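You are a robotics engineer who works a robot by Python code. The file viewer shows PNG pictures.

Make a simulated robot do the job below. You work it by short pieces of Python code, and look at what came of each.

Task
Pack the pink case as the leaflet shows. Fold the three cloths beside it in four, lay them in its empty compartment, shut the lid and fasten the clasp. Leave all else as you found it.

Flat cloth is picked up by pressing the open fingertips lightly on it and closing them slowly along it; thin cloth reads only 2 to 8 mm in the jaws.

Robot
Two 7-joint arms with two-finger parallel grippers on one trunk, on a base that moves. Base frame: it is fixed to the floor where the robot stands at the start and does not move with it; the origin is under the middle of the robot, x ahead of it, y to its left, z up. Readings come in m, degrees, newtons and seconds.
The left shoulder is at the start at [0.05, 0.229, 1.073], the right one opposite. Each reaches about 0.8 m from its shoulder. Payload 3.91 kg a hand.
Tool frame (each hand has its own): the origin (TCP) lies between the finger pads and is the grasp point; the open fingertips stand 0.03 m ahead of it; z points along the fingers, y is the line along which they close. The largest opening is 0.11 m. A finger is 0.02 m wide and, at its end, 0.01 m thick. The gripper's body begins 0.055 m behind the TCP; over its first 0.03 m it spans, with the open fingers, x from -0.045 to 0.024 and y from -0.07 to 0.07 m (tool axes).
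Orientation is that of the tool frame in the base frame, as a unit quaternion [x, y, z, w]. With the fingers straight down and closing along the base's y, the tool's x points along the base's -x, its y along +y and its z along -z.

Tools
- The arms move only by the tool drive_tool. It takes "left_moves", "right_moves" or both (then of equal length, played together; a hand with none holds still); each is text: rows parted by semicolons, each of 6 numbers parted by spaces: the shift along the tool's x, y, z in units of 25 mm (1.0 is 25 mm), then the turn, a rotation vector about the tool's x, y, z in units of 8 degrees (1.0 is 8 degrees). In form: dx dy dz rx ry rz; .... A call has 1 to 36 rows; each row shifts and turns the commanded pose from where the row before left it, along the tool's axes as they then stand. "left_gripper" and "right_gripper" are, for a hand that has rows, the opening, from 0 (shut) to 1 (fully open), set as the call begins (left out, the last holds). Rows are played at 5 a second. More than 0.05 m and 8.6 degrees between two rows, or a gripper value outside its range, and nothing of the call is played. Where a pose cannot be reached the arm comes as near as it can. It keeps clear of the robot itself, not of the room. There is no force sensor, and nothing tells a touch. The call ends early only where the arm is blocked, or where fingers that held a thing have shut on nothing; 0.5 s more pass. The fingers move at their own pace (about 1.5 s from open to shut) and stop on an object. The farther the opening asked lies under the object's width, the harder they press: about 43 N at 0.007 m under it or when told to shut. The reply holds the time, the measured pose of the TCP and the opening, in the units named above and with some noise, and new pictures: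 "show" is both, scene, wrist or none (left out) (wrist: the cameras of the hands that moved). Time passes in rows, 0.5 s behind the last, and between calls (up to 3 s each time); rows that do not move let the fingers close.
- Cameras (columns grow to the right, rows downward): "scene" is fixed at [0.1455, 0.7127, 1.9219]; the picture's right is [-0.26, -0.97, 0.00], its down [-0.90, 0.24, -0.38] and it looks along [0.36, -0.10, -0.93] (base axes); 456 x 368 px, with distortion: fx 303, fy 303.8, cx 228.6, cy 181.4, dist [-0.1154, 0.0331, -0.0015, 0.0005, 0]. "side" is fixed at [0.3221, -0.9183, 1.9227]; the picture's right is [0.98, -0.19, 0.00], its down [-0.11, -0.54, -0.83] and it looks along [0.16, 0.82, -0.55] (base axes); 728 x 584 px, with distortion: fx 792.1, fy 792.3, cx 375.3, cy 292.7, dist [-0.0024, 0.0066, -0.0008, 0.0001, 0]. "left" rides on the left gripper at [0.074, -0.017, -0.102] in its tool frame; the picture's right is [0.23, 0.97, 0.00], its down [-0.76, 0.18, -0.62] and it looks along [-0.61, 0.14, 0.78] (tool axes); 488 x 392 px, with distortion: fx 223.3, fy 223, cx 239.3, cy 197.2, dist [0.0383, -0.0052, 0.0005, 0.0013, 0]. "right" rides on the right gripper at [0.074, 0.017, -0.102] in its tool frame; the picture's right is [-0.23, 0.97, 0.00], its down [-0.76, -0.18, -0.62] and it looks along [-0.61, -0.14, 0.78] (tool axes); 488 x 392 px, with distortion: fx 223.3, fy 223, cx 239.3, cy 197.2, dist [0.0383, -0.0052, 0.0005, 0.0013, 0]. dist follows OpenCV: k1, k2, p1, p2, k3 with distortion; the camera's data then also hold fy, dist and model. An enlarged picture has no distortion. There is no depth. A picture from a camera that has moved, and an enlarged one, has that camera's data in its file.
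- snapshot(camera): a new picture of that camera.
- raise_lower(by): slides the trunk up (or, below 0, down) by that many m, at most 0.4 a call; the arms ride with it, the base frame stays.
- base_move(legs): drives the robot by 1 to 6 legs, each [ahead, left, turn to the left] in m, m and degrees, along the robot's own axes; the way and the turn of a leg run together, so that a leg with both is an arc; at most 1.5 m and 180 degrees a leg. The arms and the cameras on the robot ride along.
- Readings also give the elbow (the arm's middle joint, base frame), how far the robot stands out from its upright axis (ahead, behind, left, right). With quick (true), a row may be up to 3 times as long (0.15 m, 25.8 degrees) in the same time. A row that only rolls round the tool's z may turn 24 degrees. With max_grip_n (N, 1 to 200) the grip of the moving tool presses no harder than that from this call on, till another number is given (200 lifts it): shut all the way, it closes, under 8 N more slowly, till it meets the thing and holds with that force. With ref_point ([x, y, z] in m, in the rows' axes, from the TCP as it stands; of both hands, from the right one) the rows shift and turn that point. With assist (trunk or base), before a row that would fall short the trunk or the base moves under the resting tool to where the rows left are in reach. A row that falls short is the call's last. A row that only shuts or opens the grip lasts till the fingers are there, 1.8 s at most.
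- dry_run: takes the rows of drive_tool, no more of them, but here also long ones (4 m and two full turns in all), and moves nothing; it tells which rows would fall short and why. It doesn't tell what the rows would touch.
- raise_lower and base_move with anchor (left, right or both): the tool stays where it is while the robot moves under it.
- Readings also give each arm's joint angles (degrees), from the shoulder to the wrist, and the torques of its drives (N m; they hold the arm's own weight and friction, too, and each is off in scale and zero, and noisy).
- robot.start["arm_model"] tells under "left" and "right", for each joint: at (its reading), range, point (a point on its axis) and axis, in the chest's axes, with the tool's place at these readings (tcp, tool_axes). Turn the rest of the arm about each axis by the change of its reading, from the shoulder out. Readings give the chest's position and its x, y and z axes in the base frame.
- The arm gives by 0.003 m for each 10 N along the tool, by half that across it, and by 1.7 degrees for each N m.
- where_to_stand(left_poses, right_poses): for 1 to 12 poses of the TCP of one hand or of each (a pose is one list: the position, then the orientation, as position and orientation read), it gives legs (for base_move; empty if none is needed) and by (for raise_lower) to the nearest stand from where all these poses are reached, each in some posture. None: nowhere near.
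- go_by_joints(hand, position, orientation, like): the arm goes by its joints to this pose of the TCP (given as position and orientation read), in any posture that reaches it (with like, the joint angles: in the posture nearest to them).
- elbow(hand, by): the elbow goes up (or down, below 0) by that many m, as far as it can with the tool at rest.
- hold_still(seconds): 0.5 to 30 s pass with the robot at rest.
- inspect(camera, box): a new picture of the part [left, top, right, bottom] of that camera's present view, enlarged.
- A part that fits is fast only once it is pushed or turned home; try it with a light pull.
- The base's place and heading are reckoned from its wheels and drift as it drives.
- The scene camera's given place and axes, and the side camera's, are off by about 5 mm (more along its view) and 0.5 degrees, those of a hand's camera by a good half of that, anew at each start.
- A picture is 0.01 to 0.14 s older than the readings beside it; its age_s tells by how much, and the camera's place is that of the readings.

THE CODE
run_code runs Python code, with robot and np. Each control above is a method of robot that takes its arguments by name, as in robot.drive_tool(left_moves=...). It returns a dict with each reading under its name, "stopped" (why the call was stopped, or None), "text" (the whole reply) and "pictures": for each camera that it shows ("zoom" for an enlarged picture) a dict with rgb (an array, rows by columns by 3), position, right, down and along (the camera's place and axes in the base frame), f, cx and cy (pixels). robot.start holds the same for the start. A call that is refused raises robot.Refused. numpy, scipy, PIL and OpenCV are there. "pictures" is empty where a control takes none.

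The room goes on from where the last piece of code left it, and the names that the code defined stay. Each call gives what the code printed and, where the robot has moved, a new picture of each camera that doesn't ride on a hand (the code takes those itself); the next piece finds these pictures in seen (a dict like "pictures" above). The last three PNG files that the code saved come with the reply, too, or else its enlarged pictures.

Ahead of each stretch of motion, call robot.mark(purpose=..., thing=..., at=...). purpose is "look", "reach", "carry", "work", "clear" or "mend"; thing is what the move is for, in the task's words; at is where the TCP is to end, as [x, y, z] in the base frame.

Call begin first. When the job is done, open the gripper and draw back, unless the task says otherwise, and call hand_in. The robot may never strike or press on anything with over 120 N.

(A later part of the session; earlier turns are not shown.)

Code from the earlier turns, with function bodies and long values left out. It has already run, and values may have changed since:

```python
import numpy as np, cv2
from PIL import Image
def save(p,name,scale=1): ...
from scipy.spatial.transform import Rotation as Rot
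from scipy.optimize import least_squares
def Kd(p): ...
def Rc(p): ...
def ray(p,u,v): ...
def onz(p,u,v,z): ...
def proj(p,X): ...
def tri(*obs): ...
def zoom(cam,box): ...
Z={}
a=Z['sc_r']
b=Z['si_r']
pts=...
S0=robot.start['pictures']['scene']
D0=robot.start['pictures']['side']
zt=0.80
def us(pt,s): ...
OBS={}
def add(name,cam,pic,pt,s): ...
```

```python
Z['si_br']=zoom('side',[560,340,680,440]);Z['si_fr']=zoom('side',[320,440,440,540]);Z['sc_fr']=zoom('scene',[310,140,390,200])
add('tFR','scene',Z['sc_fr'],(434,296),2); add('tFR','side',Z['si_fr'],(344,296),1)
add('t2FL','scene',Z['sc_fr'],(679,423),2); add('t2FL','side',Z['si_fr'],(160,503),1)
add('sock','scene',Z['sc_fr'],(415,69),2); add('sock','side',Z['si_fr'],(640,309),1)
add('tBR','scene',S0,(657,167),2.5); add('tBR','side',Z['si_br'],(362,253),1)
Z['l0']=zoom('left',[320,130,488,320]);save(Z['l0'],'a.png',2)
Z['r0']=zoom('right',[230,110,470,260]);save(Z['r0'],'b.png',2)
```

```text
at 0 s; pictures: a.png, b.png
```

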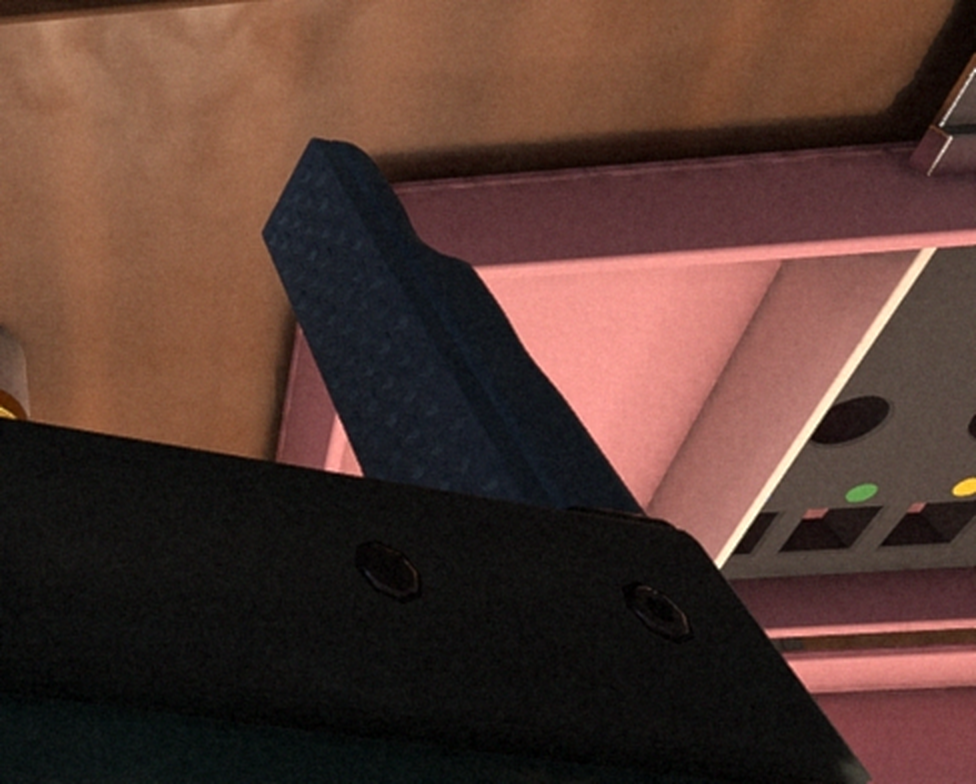

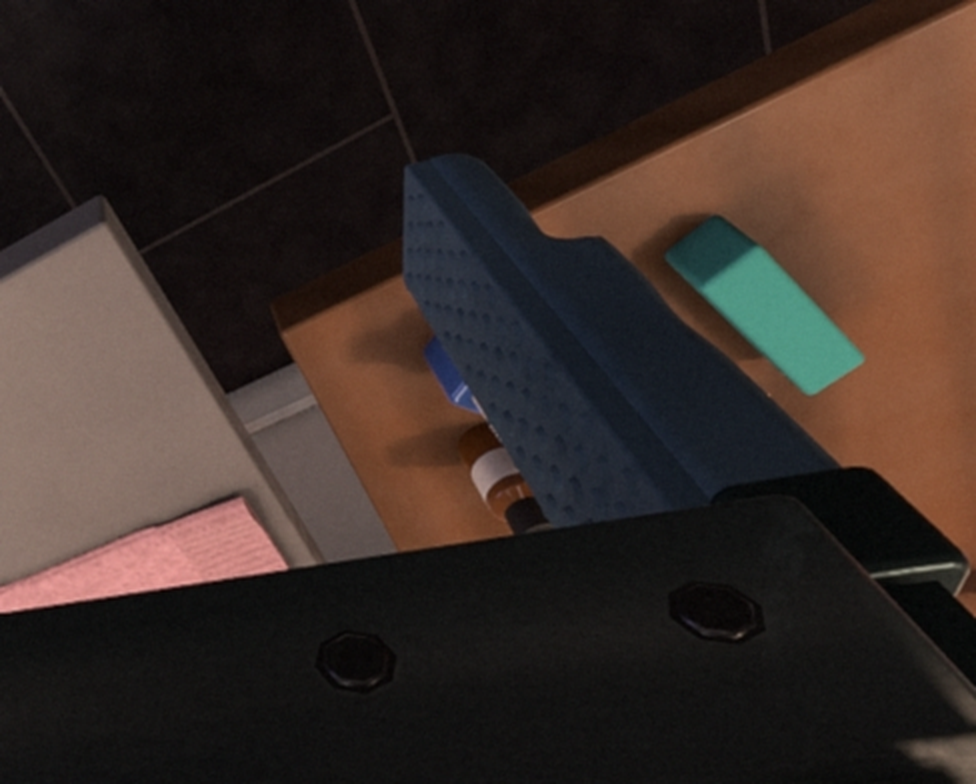

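```python
add('green dot','left',Z['l0'],(862,493),2); add('yellow dot','left',Z['l0'],(966,487),2)
add('div front','left',Z['l0'],(928,249),2); add('div front','scene',Z['sc_h'],(943,482),2.4)
add('tFR','right',Z['r0'],(281,331),2); add('t2FL','right',Z['r0'],(106,221),2); add('sock','right',Z['r0'],(242,499),2)
add('buf a','right',Z['r0'],(666,259),2); add('buf b','right',Z['r0'],(761,247),2); add('buf c','right',Z['r0'],(865,360),2); add('buf d','right',Z['r0'],(811,396),2)
add('buf a','side',Z['si_r'],(238,535),1.3); add('buf b','side',Z['si_r'],(205,515),1.3); add('buf c','side',Z['si_r'],(310,430),1.3); add('buf d','side',Z['si_r'],(341,446),1.3)
add('buf a','scene',Z['sc_r'],(664,536),2); add('buf d','scene',Z['sc_r'],(566,477),2); add('buf b','scene',Z['sc_r'],(648,560),2); add('buf c','scene',Z['sc_r'],(549,501),2)
CAMS=['scene','side','left','right']
def corr(p,c):
    q=dict(p);R=Rc(p);R2=R@Rot.from_rotvec(c[3:]).as_matrix()
    q['position']=np.array(p['position'])+R@c[:3];q['right'],q['down'],q['along']=R2.T;return q
def BA():
    names=[k for k,o in OBS.items() if len(o)>1]
    X0=np.array([tri(*[x[1:] for x in OBS[k]])[0] for k in names])
    groups=[(['tFR','tBR','leaf corner'],0.0015),(['blue top','red top','orange top','green top','yellow top'],0.0006),(['red dot','orange dot','yellow dot','green dot'],0.0004),(['case BL','case BR'],0.001),(['lid TL in','lid TR in'],0.0015),(['cloth c1','cloth c2','purple FL','grey BL','grey FR'],0.0015),(['buf a','buf b','buf c','buf d'],0.001)]
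    def f(x):
        C={c:x[6*i:6*i+6] for i,c in enumerate(CAMS)};X=dict(zip(names,x[24:].reshape(-1,3)));r=[]
        for c in CAMS:
            s=(0.004,0.004,0.007,0.007) if c in('scene','side') else (0.003,0.003,0.003,0.006)
            r+=list(C[c][:3]/np.array(s[:3]))+list(C[c][3:]/s[3])
        for k in names:
            for cam,p,u,v in OBS[k]:
                o,d=ray(corr(p,C[cam]),u,v);e=X[k]-o;e=e-d*(e@d);r+=list(e/0.0008)
        for g,s in groups:
            z=np.array([X[k][2] for k in g]);r+=list((z-z.mean())/s)
        return np.array(r)
    s=least_squares(f,np.r_[np.zeros(24),X0.ravel()],loss='soft_l1')
    return {c:s.x[6*i:6*i+6] for i,c in enumerate(CAMS)},dict(zip(names,s.x[24:].reshape(-1,3)))
CC,XP=BA()
for c in CC: print(c,CC[c][:3],np.degrees(CC[c][3:]))
for k in XP: print(k,XP[k],tri(*[(corr(p,CC[c]),u,v) for c,p,u,v in OBS[k]])[1])
```

```text
scene [ 0.0013  0.0055 -0.0099] [-0.2614 -0.0133 -0.0713]
side [-0.0012 -0.0013  0.0028] [-0.0507  0.1706  0.1315]
left [-0.001  -0.0006 -0.0002] [ 0.0031 -0.124   0.0563]
right [0.001  0.0026 0.0029] [-0.136  -0.2084 -0.0559]
blue top [0.5444 0.1688 0.8757] [0.0003, 0.0003]
brown top [0.6084 0.1814 0.8683] [0.0003, 0.0003]
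red top [0.8012 0.4185 0.8755] [0.0001, 0.0001]
orange top [0.765  0.4745 0.8758] [0.0001, 0.0001]
green top [0.6481 0.5241 0.8754] [0.0004, 0.0004]
yellow top [0.5991 0.649  0.8754] [0.0002, 0.0002]
purple top [0.9185 0.4498 0.8778] [0.0002, 0.0002]
jar top [0.5214 0.531  0.8417] [0.0, 0.0]
cloth c1 [0.8334 0.324  0.8005] [0.0, 0.0]
cloth c2 [0.7094 0.1689 0.8003] [0.0002, 0.0002]
cloth c3 [0.596  0.3003 0.8141] [0.0003, 0.0003]
leaf corner [0.7114 0.5617 0.7994] [0.0013, 0.0013]
red dot [0.4426 1.018  0.825 ] [0.0002, 0.0002]
orange dot [0.4563 0.9789 0.825 ] [0.0001, 0.0001]
yellow dot [0.4697 0.9398 0.825 ] [0.0001, 0.0003, 0.0003]
green dot [0.4831 0.9008 0.825 ] [0.0003, 0.0003, 0.0006]
div back [0.5583 0.8584 0.8453] [0.0002, 0.0002]
case BL [0.4894 1.0764 0.8483] [0.0001, 0.0001]
case BR [0.6169 0.7037 0.8484] [0.0005, 0.0005]
lid TL in [0.5317 1.0917 1.0674] [0.0002, 0.0002]
lid TL out [0.5741 1.1059 1.0604] [0.0001, 0.0001]
lid TR in [0.6592 0.7202 1.0684] [0.0001, 0.0001]
lid TR out [0.7027 0.7342 1.0585] [0.0006, 0.0006]
leaf TL [0.7119 1.0065 1.0631] [0.0004, 0.0004]
lid BL [0.4964 1.0782 0.8536] [0.0008, 0.0008]
lid BR [0.6241 0.7058 0.8528] [0.0012, 0.0012]
bar L [0.5866 0.9548 1.0788] [0.0016, 0.0016]
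bar R [0.6194 0.8627 1.0791] [0.0003, 0.0003]
purple FL [0.4201 1.3895 0.8015] [0.0003, 0.0003]
grey BL [0.3685 1.3589 0.8005] [0.0003, 0.0003]
grey FR [0.2217 1.0585 0.8024] [0.0005, 0.0005]
tFR [0.5249 0.0889 0.7985] [0.0007, 0.0006, 0.0011]
t2FL [0.4534 0.0202 0.7973] [0.0002, 0.0002, 0.0001]
sock [0.616  0.0606 0.8051] [0.0004, 0.001, 0.0007]
tBR [1.1078 0.2873 0.7985] [0.0002, 0.0002]
div front [0.364  0.7922 0.8452] [0.0003, 0.0003]
buf a [0.5187 0.2492 0.8275] [0.0095, 0.0069, 0.0041]
buf b [0.5044 0.2688 0.8284] [0.0011, 0.0006, 0.0007]
buf c [0.572  0.3249 0.8282] [0.0006, 0.0012, 0.0017]
buf d [0.5863 0.3064 0.8296] [0.0003, 0.0007, 0.0007]
at 0 s; pictures: none, as the robot has not moved
```

```python
def cp(cam,p): return corr(p,CC[cam])
d=XP['tBR']-XP['tFR'];print(np.degrees(np.arctan2(d[1],d[0])))
d=XP['case BL']-XP['case BR'];print(np.degrees(np.arctan2(d[1],d[0]))-90)
d=XP['red dot']-XP['green dot'];print(np.degrees(np.arctan2(d[1],d[0]))-90)
d=XP['div back']-XP['div front'];print(np.degrees(np.arctan2(d[1],d[0])))
TH=np.radians(18.9);RT=Rot.from_euler('z',TH).as_matrix()
def toT(X): return np.array(X,float)@RT
def frT(X): return np.array(X,float)@RT.T
for k in XP: print(k,toT(XP[k]))
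ZT=0.799
def ortho(p,z,ur,vr,res=0.001,grid=0.05,name=None):
    us_=np.arange(ur[1],ur[0],-res);vs=np.arange(vr[1],vr[0],-res)
    U,V=np.meshgrid(us_,vs,indexing='ij');P=frT(np.c_[U.ravel(),V.ravel(),np.full(U.size,z)])
    c=(P-p['position'])@Rc(p);K,d=Kd(p);x=c[:,0]/c[:,2];y=c[:,1]/c[:,2];r2=x*x+y*y
    f=1+d[0]*r2+d[1]*r2**2+d[4]*r2**3
    xd=x*f+2*d[2]*x*y+d[3]*(r2+2*x*x);yd=y*f+d[2]*(r2+2*y*y)+2*d[3]*x*y
    mx=(K[0,0]*xd+K[0,2]);my=(K[1,1]*yd+K[1,2]);bad=(c[:,2]<=0.01)|(r2>4);mx[bad]=-9
    im=cv2.remap(p['rgb'],mx.reshape(U.shape).astype('f4'),my.reshape(U.shape).astype('f4'),cv2.INTER_CUBIC)
    if grid:
        ov=im.copy()
        for u in np.arange(np.ceil(ur[0]/grid)*grid,ur[1],grid):
            r=int(round((ur[1]-u)/res));cv2.line(ov,(0,r),(im.shape[1],r),(0,255,255),1)
        for v in np.arange(np.ceil(vr[0]/grid)*grid,vr[1],grid):
            c_=int(round((vr[1]-v)/res));cv2.line(ov,(c_,0),(c_,im.shape[0]),(0,255,255),1)
        im=cv2.addWeighted(im,0.75,ov,0.25,0)
        for u in np.arange(np.ceil(ur[0]/grid)*grid,ur[1],grid):
            r=int(round((ur[1]-u)/res));cv2.putText(im,'%.2f'%u,(2,r-2),0,0.4,(255,255,0),1)
        for v in np.arange(np.ceil(vr[0]/grid)*grid,vr[1],grid):
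            c_=int(round((vr[1]-v)/res));cv2.putText(im,'%.2f'%v,(c_+2,12),0,0.4,(255,255,0),1)
    if name: Image.fromarray(im).save(name)
    return im
ortho(cp('scene',S0),ZT,(0.45,1.2),(-0.2,1.27),name='a.png')
ortho(cp('scene',Z['sc_h']),0.825,(0.56,0.83),(0.60,0.90),res=0.0003,grid=0.02,name='b.png')
ortho(cp('scene',Z['sc_c2']),0.848,(0.5,0.85),(0.42,0.90),res=0.0004,grid=0.02,name='c.png');
```

```text
18.796312875970905
18.891546427154964
19.083165498724853
18.808191550550617
blue top [ 0.5697 -0.0167  0.8757]
brown top [ 0.6343 -0.0254  0.8683]
red top [0.8936 0.1364 0.8755]
orange top [0.8775 0.2011 0.8758]
green top [0.7829 0.2859 0.8754]
yellow top [0.777  0.42   0.8754]
purple top [1.0147 0.1281 0.8778]
jar top [0.6653 0.3334 0.8417]
cloth c1 [0.8935 0.0366 0.8005]
cloth c2 [ 0.7259 -0.0701  0.8003]
cloth c3 [0.6612 0.091  0.8141]
leaf corner [0.855  0.3009 0.7994]
red dot [0.7485 0.8197 0.825 ]
orange dot [0.7488 0.7783 0.825 ]
yellow dot [0.7488 0.737  0.825 ]
green dot [0.7489 0.6957 0.825 ]
div back [0.8062 0.6313 0.8453]
case BL [0.8117 0.8599 0.8483]
case BR [0.8116 0.4659 0.8484]
lid TL in [0.8566 0.8607 1.0674]
lid TL out [0.9014 0.8603 1.0604]
lid TR in [0.8569 0.4678 1.0684]
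lid TR out [0.9026 0.467  1.0585]
leaf TL [0.9995 0.7216 1.0631]
lid BL [0.8189 0.8593 0.8536]
lid BR [0.819  0.4655 0.8528]
bar L [0.8643 0.7133 1.0788]
bar R [0.8655 0.6155 1.0791]
purple FL [0.8476 1.1785 0.8015]
grey BL [0.7888 1.1662 0.8005]
grey FR [0.5526 0.9296 0.8024]
tFR [ 0.5254 -0.0859  0.7985]
t2FL [ 0.4355 -0.1278  0.7973]
sock [ 0.6024 -0.1423  0.8051]
tBR [ 1.1411 -0.087   0.7985]
div front [0.601  0.6316 0.8452]
buf a [0.5715 0.0677 0.8275]
buf b [0.5642 0.0909 0.8284]
buf c [0.6464 0.1221 0.8282]
buf d [0.6539 0.1    0.8296]
at 0 s; pictures: a.png, b.png, c.png
```

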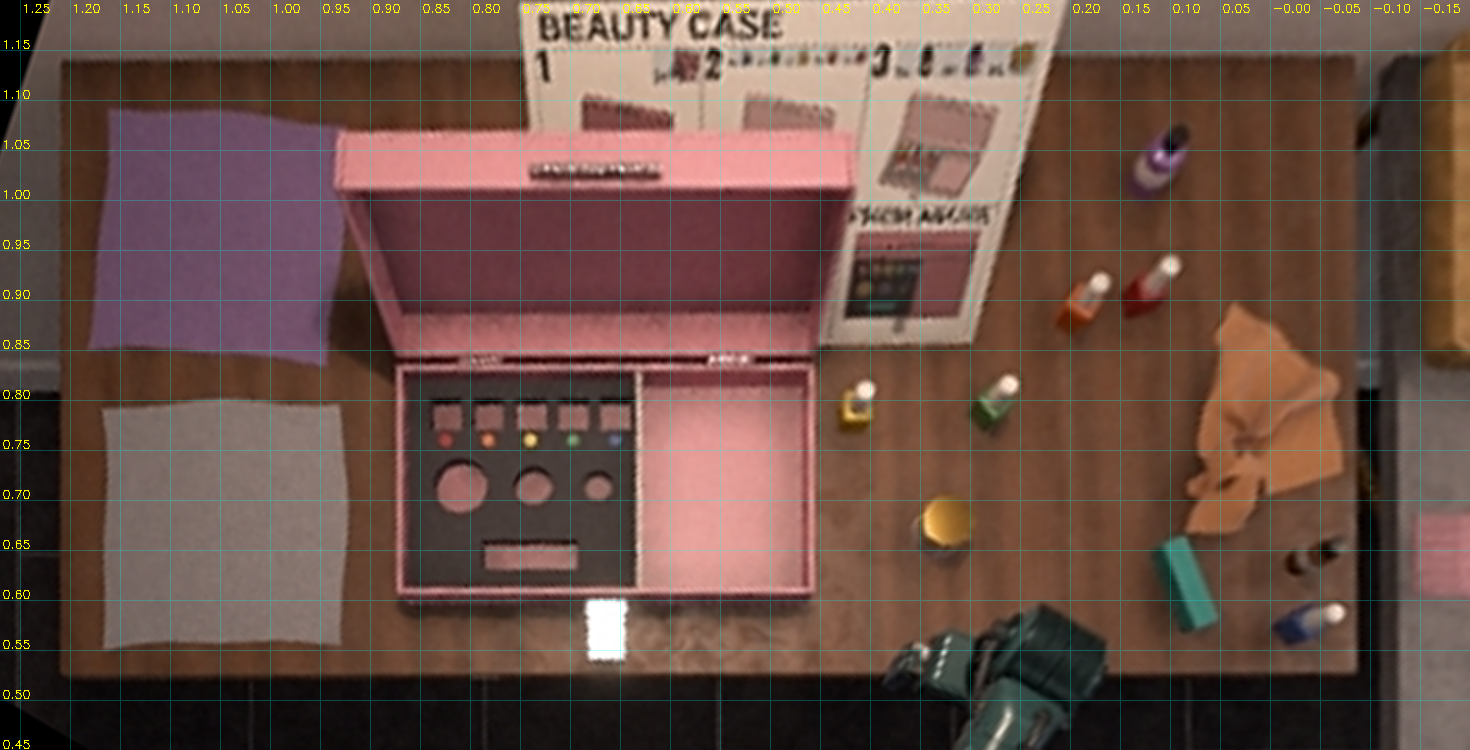

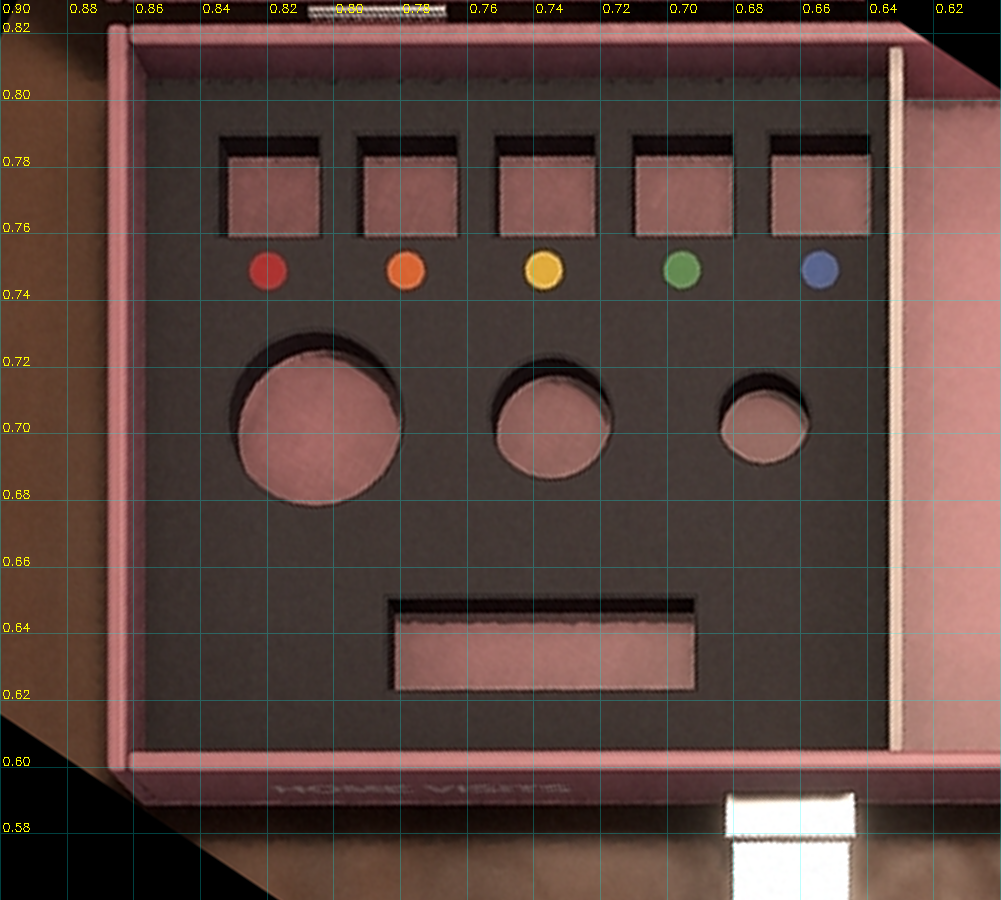

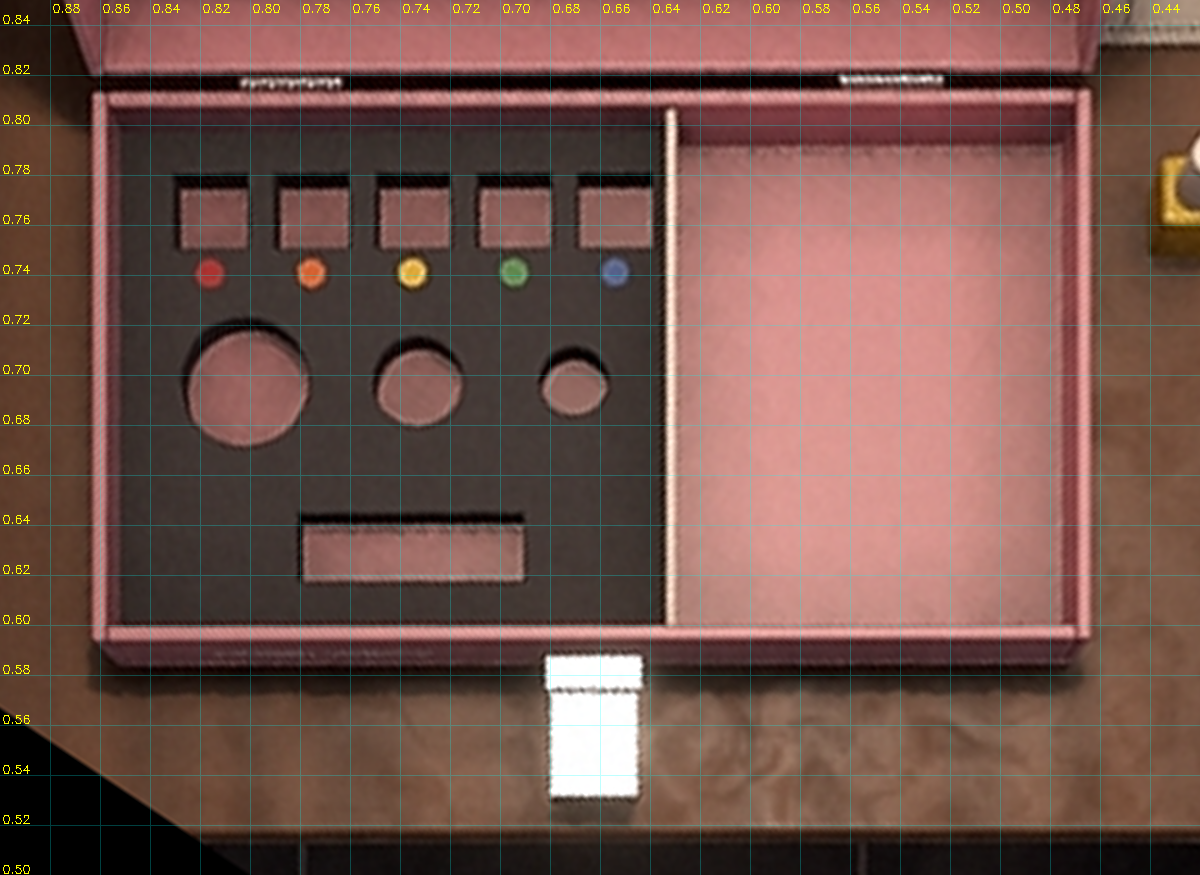

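```python
save(zoom('scene',[290,200,456,368]),'a.png',2.2)
save(zoom('side',[0,200,330,584]),'b.png',1.6)
save(D0,'c.png',1.6)
```

```text
at 0 s; pictures: a.png, b.png, c.png
```

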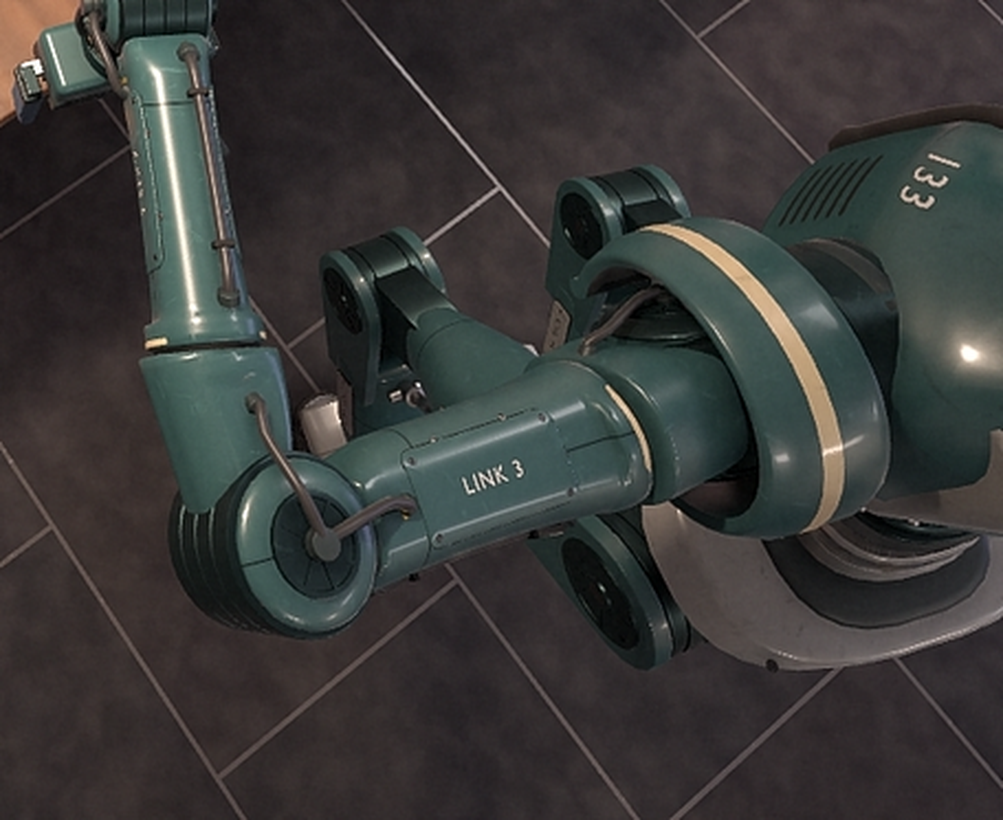

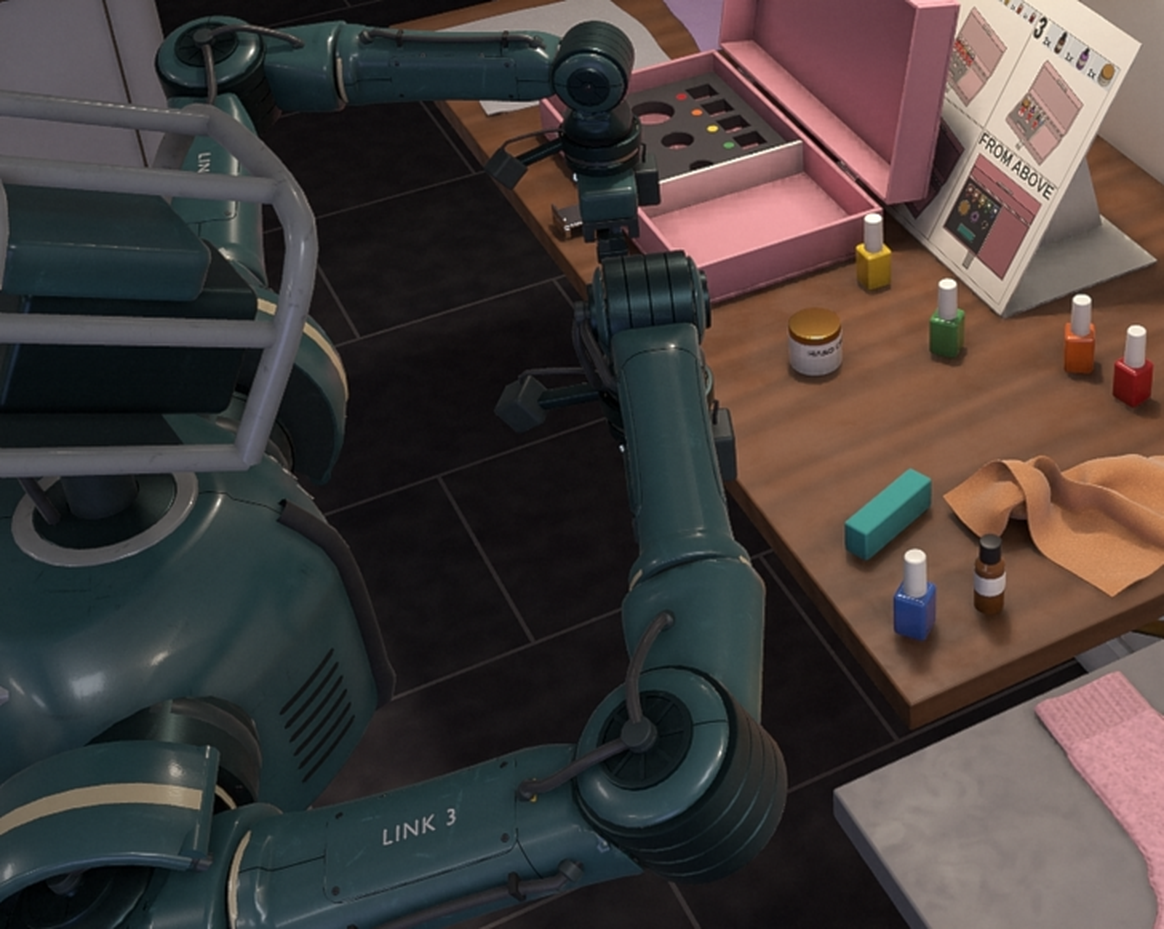

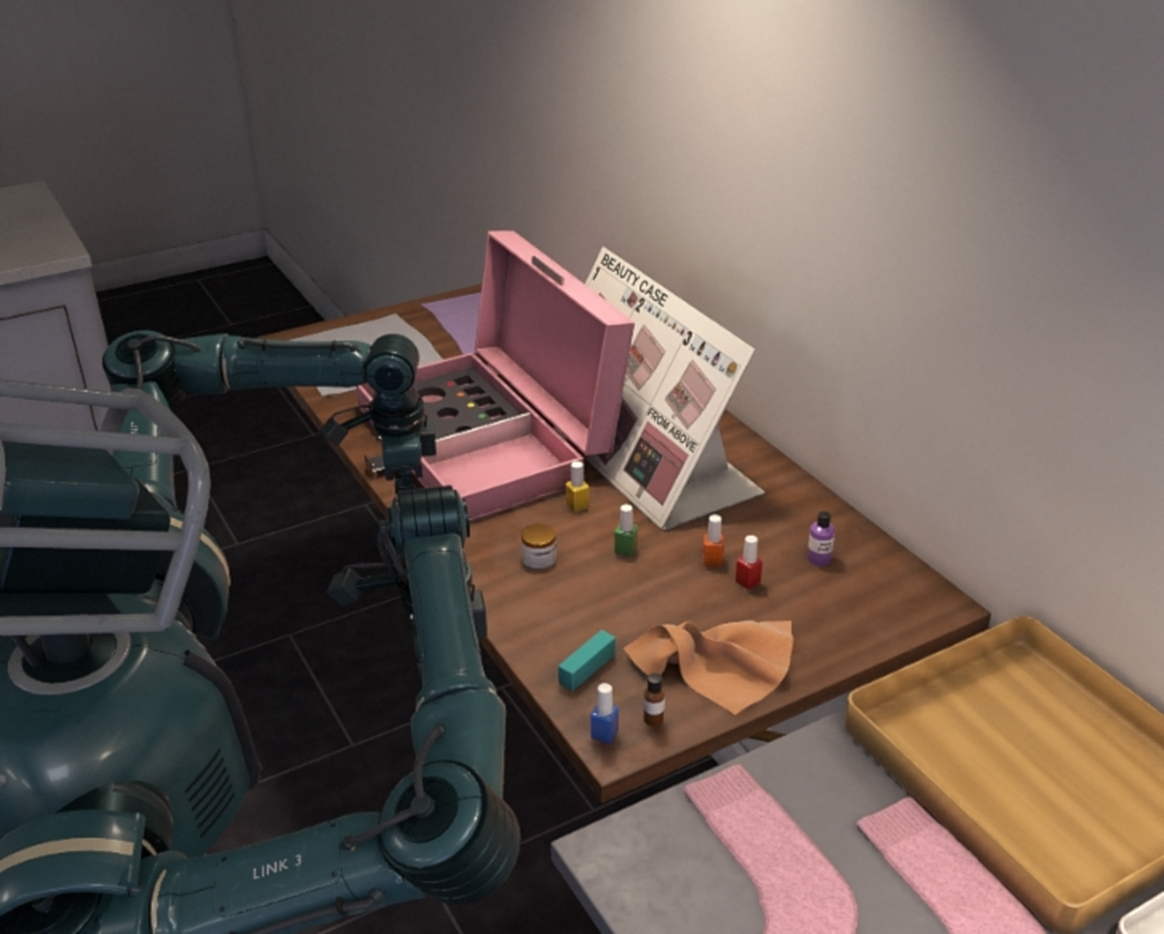

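```python
AM=robot.start['arm_model']
def fk(h,q,full=False):
    m=AM[h];R=np.eye(3);t=np.zeros(3);P=[];A=[]
    for i in range(7):
        a=np.array(m['axis'][i]);a=a/np.linalg.norm(a);p=np.array(m['point'][i])
        P.append(R@p+t);A.append(R@a)
        Ri=Rot.from_rotvec(a*np.radians(q[i]-m['at'][i])).as_matrix()
        t=t+R@(p-Ri@p);R=R@Ri
    T=np.array(m['tool_axes']).T;U,S,Vt=np.linalg.svd(T);T=U@Vt
    if full: return R@np.array(m['tcp'])+t,R@T,np.array(P),np.array(A)
    return R@np.array(m['tcp'])+t,R@T
def ik(h,p,R,q0,it=60,mid=0.02):
    lim=np.array(AM[h]['range']);q=np.array(q0,float);c=lim.mean(1);w=(lim[:,1]-lim[:,0])/2
    for k in range(it):
        x,Rx,P,A=fk(h,q,True);e=np.r_[p-x,0.2*Rot.from_matrix(R@Rx.T).as_rotvec()]
        if np.linalg.norm(e)<2e-4 and k>8: break
        J=np.vstack([np.cross(A,x-P).T,0.2*A.T]);Ji=J.T@np.linalg.inv(J@J.T+4e-4*np.eye(6))
        dq=np.degrees(Ji@e);dq+=(np.eye(7)-Ji@J)@(-((q-c)/w)**3*mid*100)*(k<it-15)
        dq*=min(1,15/max(1e-9,abs(dq).max()));q=np.clip(q+dq,lim[:,0]+2,lim[:,1]-2)
    x,Rx=fk(h,q);return q,np.linalg.norm(p-x),np.degrees(Rot.from_matrix(R@Rx.T).magnitude())
DOWN=np.diag([-1.,1,-1])
def ori(yaw=0,tilt=0,roll=0):
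    # table frame; yaw about z, tilt>0: fingers point ahead, roll about the tool's x
    return Rot.from_euler('z',yaw,degrees=True).as_matrix()@Rot.from_euler('y',-tilt,degrees=True).as_matrix()@DOWN@Rot.from_euler('x',roll,degrees=True).as_matrix()
print(ori(0,30)[:,2])
for h in('left','right'):
    x,R,P,A=fk(h,AM[h]['at'],True);print(h,np.linalg.norm(P[3]-P[1]),np.linalg.norm(P[5]-P[3]),np.linalg.norm(x-P[5]))
zk=zoom('scene',[290,200,456,368])
for n,pt,y in(('Lknee',(385,232),0.11),('Rknee',(625,170),-0.11),('toe',(315,398),0.13)):
    o,r=ray(cp('scene',zk),*us(pt,2.2));print(n,o+r*(y-o[1])/r[1], onz(cp('scene',zk),*us(pt,2.2),0.03))
for z in(0.75,0.85,0.95): print(z,[toT(onz(cp('side',D0),*us(pt,1.6),z)) for pt in((92,262),(45,183),(0,280))])
print('wall corner',toT(onz(cp('side',D0),*us((268,255),1.6),0)))
save(zoom('side',[430,300,510,380]),'a.png',1.3);save(zoom('side',[340,275,420,355]),'b.png',1.3);save(zoom('side',[340,390,430,470]),'c.png',1.3)
```

```text
[ 0.5    0.    -0.866]
left 0.3106224235305623 0.3007547007113937 0.1900035789136615
right 0.3106025434538488 0.3006123250966268 0.1900022368289384
Lknee [0.2139 0.11   0.4093] [ 0.2332 -0.0407  0.03  ]
Rknee [ 0.2029 -0.11    0.5318] [ 0.2267 -0.4058  0.03  ]
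toe [0.0523 0.13   0.0109] [0.0531 0.1358 0.03  ]
0.75 [array([0.3395, 1.8394, 0.75  ]), array([0.3396, 2.3935, 0.75  ]), array([0.1481, 1.8431, 0.75  ])]
0.85 [array([0.3112, 1.5997, 0.85  ]), array([0.3113, 2.1066, 0.85  ]), array([0.1361, 1.6031, 0.85  ])]
0.95 [array([0.2829, 1.3601, 0.95  ]), array([0.2829, 1.8197, 0.95  ]), array([0.1241, 1.3632, 0.95  ])]
wall corner [1.1241 3.3746 0.    ]
at 0 s; pictures: a.png, b.png, c.png
```

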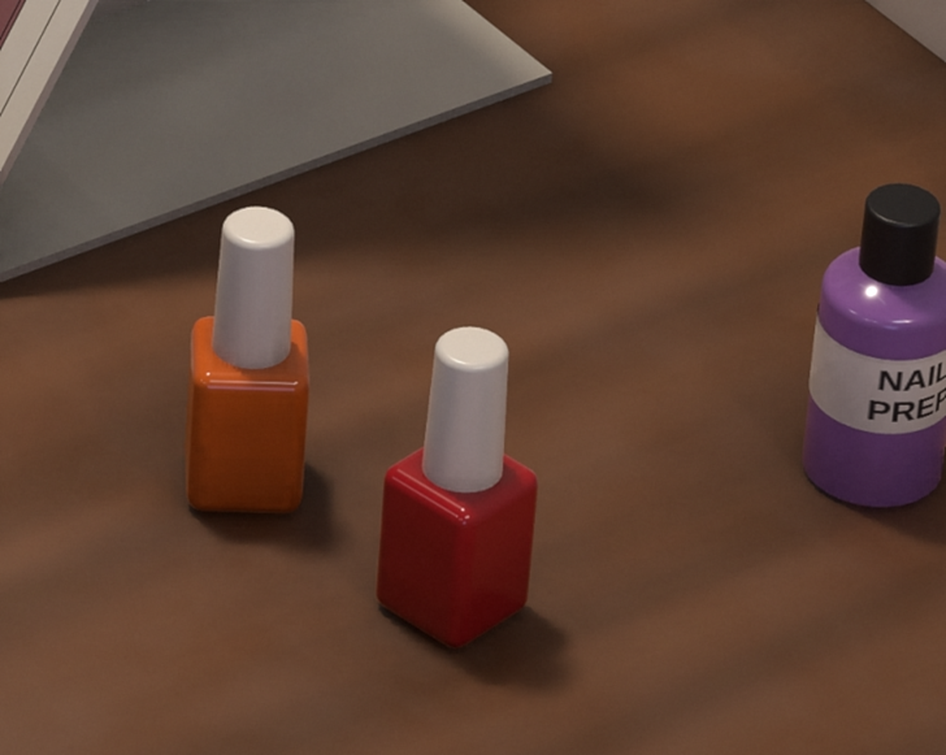

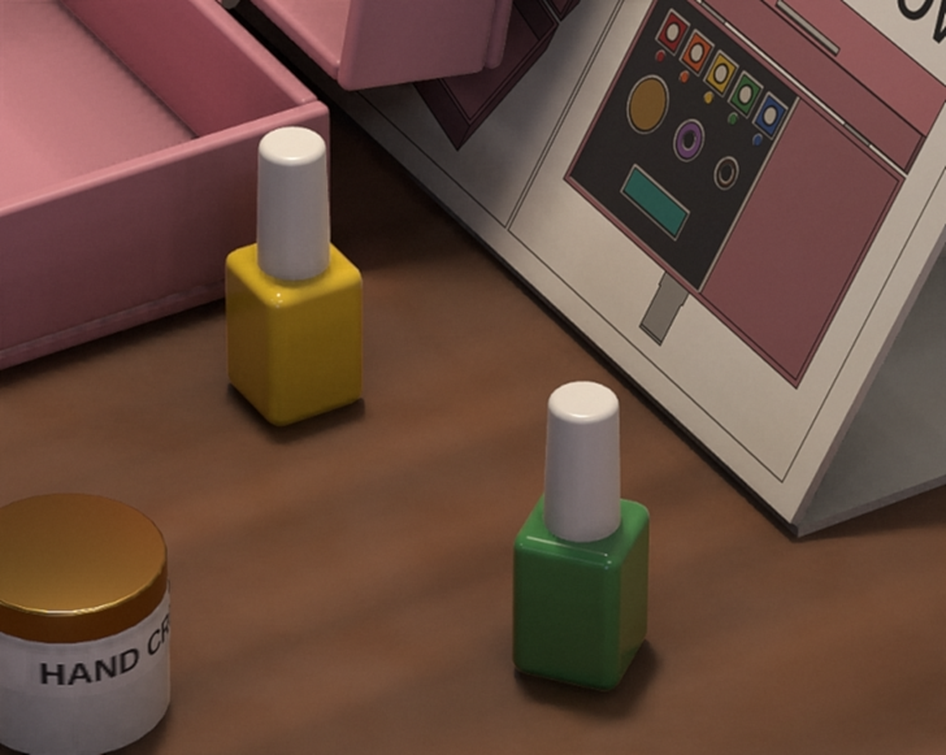

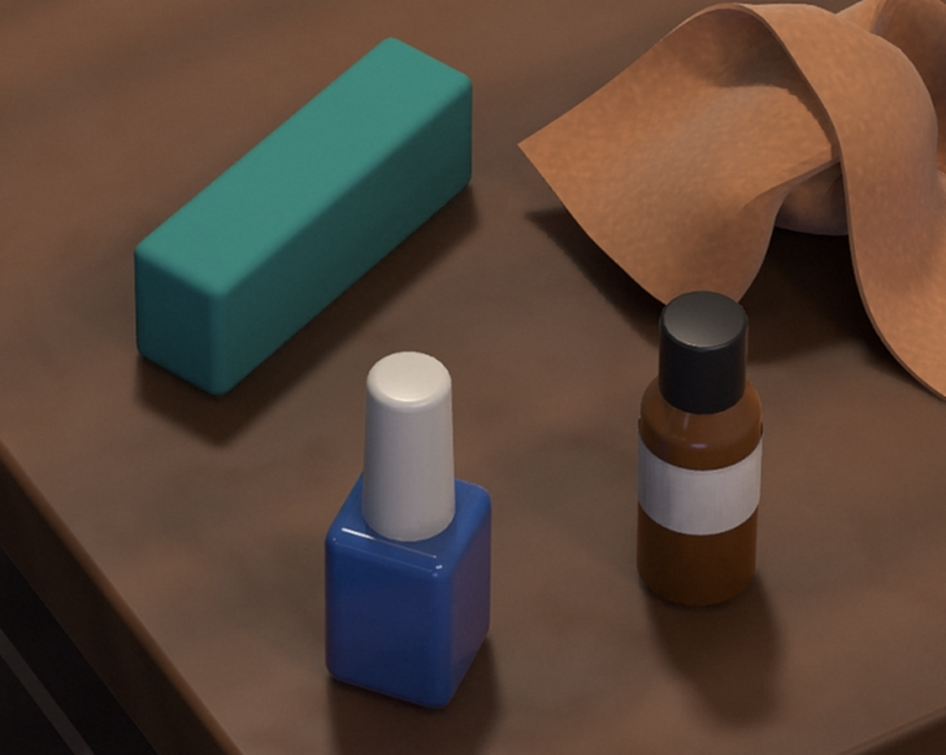

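```python
from scipy.optimize import minimize
POL={k:toT(XP[k+' top']) for k in('blue','green','yellow','orange','red')}
def zoom_at(cam,XT,half):
    p=cp(cam,robot.start['pictures'][cam]);u,v=proj(p,frT(XT))[0]
    return cp(cam,zoom(cam,[u-half,v-half*0.8,u+half,v+half*0.8]))
def boxpts(c,yaw,w,l,z0,z1,r=0.003):
    P=[]
    for sx in(-1,1):
        for sy in(-1,1):
            for zz,sz in((z0+r,-1),(z1-r,1)):
                for a in(0,30,60,90):
                    for b in(0,45,90):
                        a_,b_=np.radians([a,b]);P.append([sx*(l/2-r+r*np.cos(a_)*np.cos(b_)),sy*(w/2-r+r*np.sin(a_)*np.cos(b_)),zz+sz*r*np.sin(b_)])
    return np.array(P)@Rot.from_euler('z',yaw,degrees=True).as_matrix().T+[c[0],c[1],0]
def cylpts(c,r0,r1,z0,z1):
    a=np.linspace(0,2*np.pi,32,endpoint=False)
    return np.vstack([np.c_[c[0]+r*np.cos(a),c[1]+r*np.sin(a),np.full(32,z)] for r,z in((r0,z0),(r1,z1))])
def hull(p,PT): return cv2.convexHull(proj(p,frT(PT)).astype('f4'))[:,0,:]
def edge_score(p,G,H,excl=None):
    # mean colour step across the outline H
    tot=[];n=len(H)
    A=H;B=np.roll(H,-1,0);L=np.linalg.norm(B-A,axis=1);cum=np.r_[0,np.cumsum(L)];s=np.linspace(0,cum[-1],240,endpoint=False)
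    i=np.clip(np.searchsorted(cum,s,side='right')-1,0,n-1);t=(s-cum[i])/np.maximum(L[i],1e-9);Q=A[i]+(B[i]-A[i])*t[:,None];D=(B[i]-A[i])/np.maximum(L[i],1e-9)[:,None];N=np.c_[D[:,1],-D[:,0]]
    from scipy.ndimage import map_coordinates as mc
    f=lambda Q:np.stack([mc(G[...,k],[Q[:,1],Q[:,0]],order=1,mode='nearest') for k in range(3)],1)
    return np.sqrt(np.linalg.norm(f(Q+1.2*N)-f(Q-1.2*N),axis=1)+1).mean()
def lab(p,s=1.2): return cv2.GaussianBlur(cv2.cvtColor(p['rgb'],cv2.COLOR_RGB2LAB).astype('f4')*np.array([0.6,1,1],'f4'),(0,0),s)
PZ={};FIT={};tiles=[]
for k,c in POL.items():
    PZ[k]=[zoom_at('side',[c[0],c[1],0.835],55),zoom_at('scene',[c[0],c[1],0.835],35)];G=[lab(p) for p in PZ[k]]
    def sc(x): return -sum(edge_score(p,g,hull(p,boxpts((x[0]/1e3,x[1]/1e3),x[2],x[3]/1e3,x[3]/1e3,x[4]/1e3,x[5]/1e3))) for p,g in zip(PZ[k],G))
    ys=np.arange(-45,45,5);y0=ys[np.argmin([sc([c[0]*1e3,c[1]*1e3,y,26,799,840]) for y in ys])]
    x0=np.array([c[0]*1e3,c[1]*1e3,y0,26,799,840.])
    s=minimize(sc,x0,method='Nelder-Mead',options=dict(initial_simplex=np.vstack([x0,x0+np.diag([1,1,4,1,1,1.])]),maxfev=500,xatol=0.05,fatol=1e-4));x=s.x;FIT[k]=x;print(k,x,s.fun)
    col=[]
    for p in PZ[k]:
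        H=hull(p,boxpts((x[0]/1e3,x[1]/1e3),x[2],x[3]/1e3,x[3]/1e3,x[4]/1e3,x[5]/1e3));im=cv2.resize(p['rgb'],None,fx=2,fy=2,interpolation=cv2.INTER_CUBIC);H2=(H+.5)*2-.5
        cv2.polylines(im,[np.round(H2).astype('i4')],True,(255,255,255),1);m=H2.mean(0).astype(int);col.append(cv2.getRectSubPix(im,(280,360),(float(m[0]),float(m[1]-30))))
    tiles.append(np.vstack(col))
Image.fromarray(np.hstack(tiles)).save('a.png')
```

```text
blue [568.9703 -17.3558  37.2017  27.3067 799.0597 841.0092] -7.4281768798828125
green [782.5586 285.8859  40.9572  27.6506 798.7915 839.2789] -6.958495140075684
yellow [776.8936 419.2989  -0.6189  27.4046 798.6959 840.0982] -7.933560371398926
orange [877.6267 200.5215 -32.7275  27.2765 798.8068 840.2172] -7.254176139831543
red [893.2058 135.6184  12.2346  27.1767 798.4366 839.9725] -6.96379280090332
at 0 s; pictures: a.png
```

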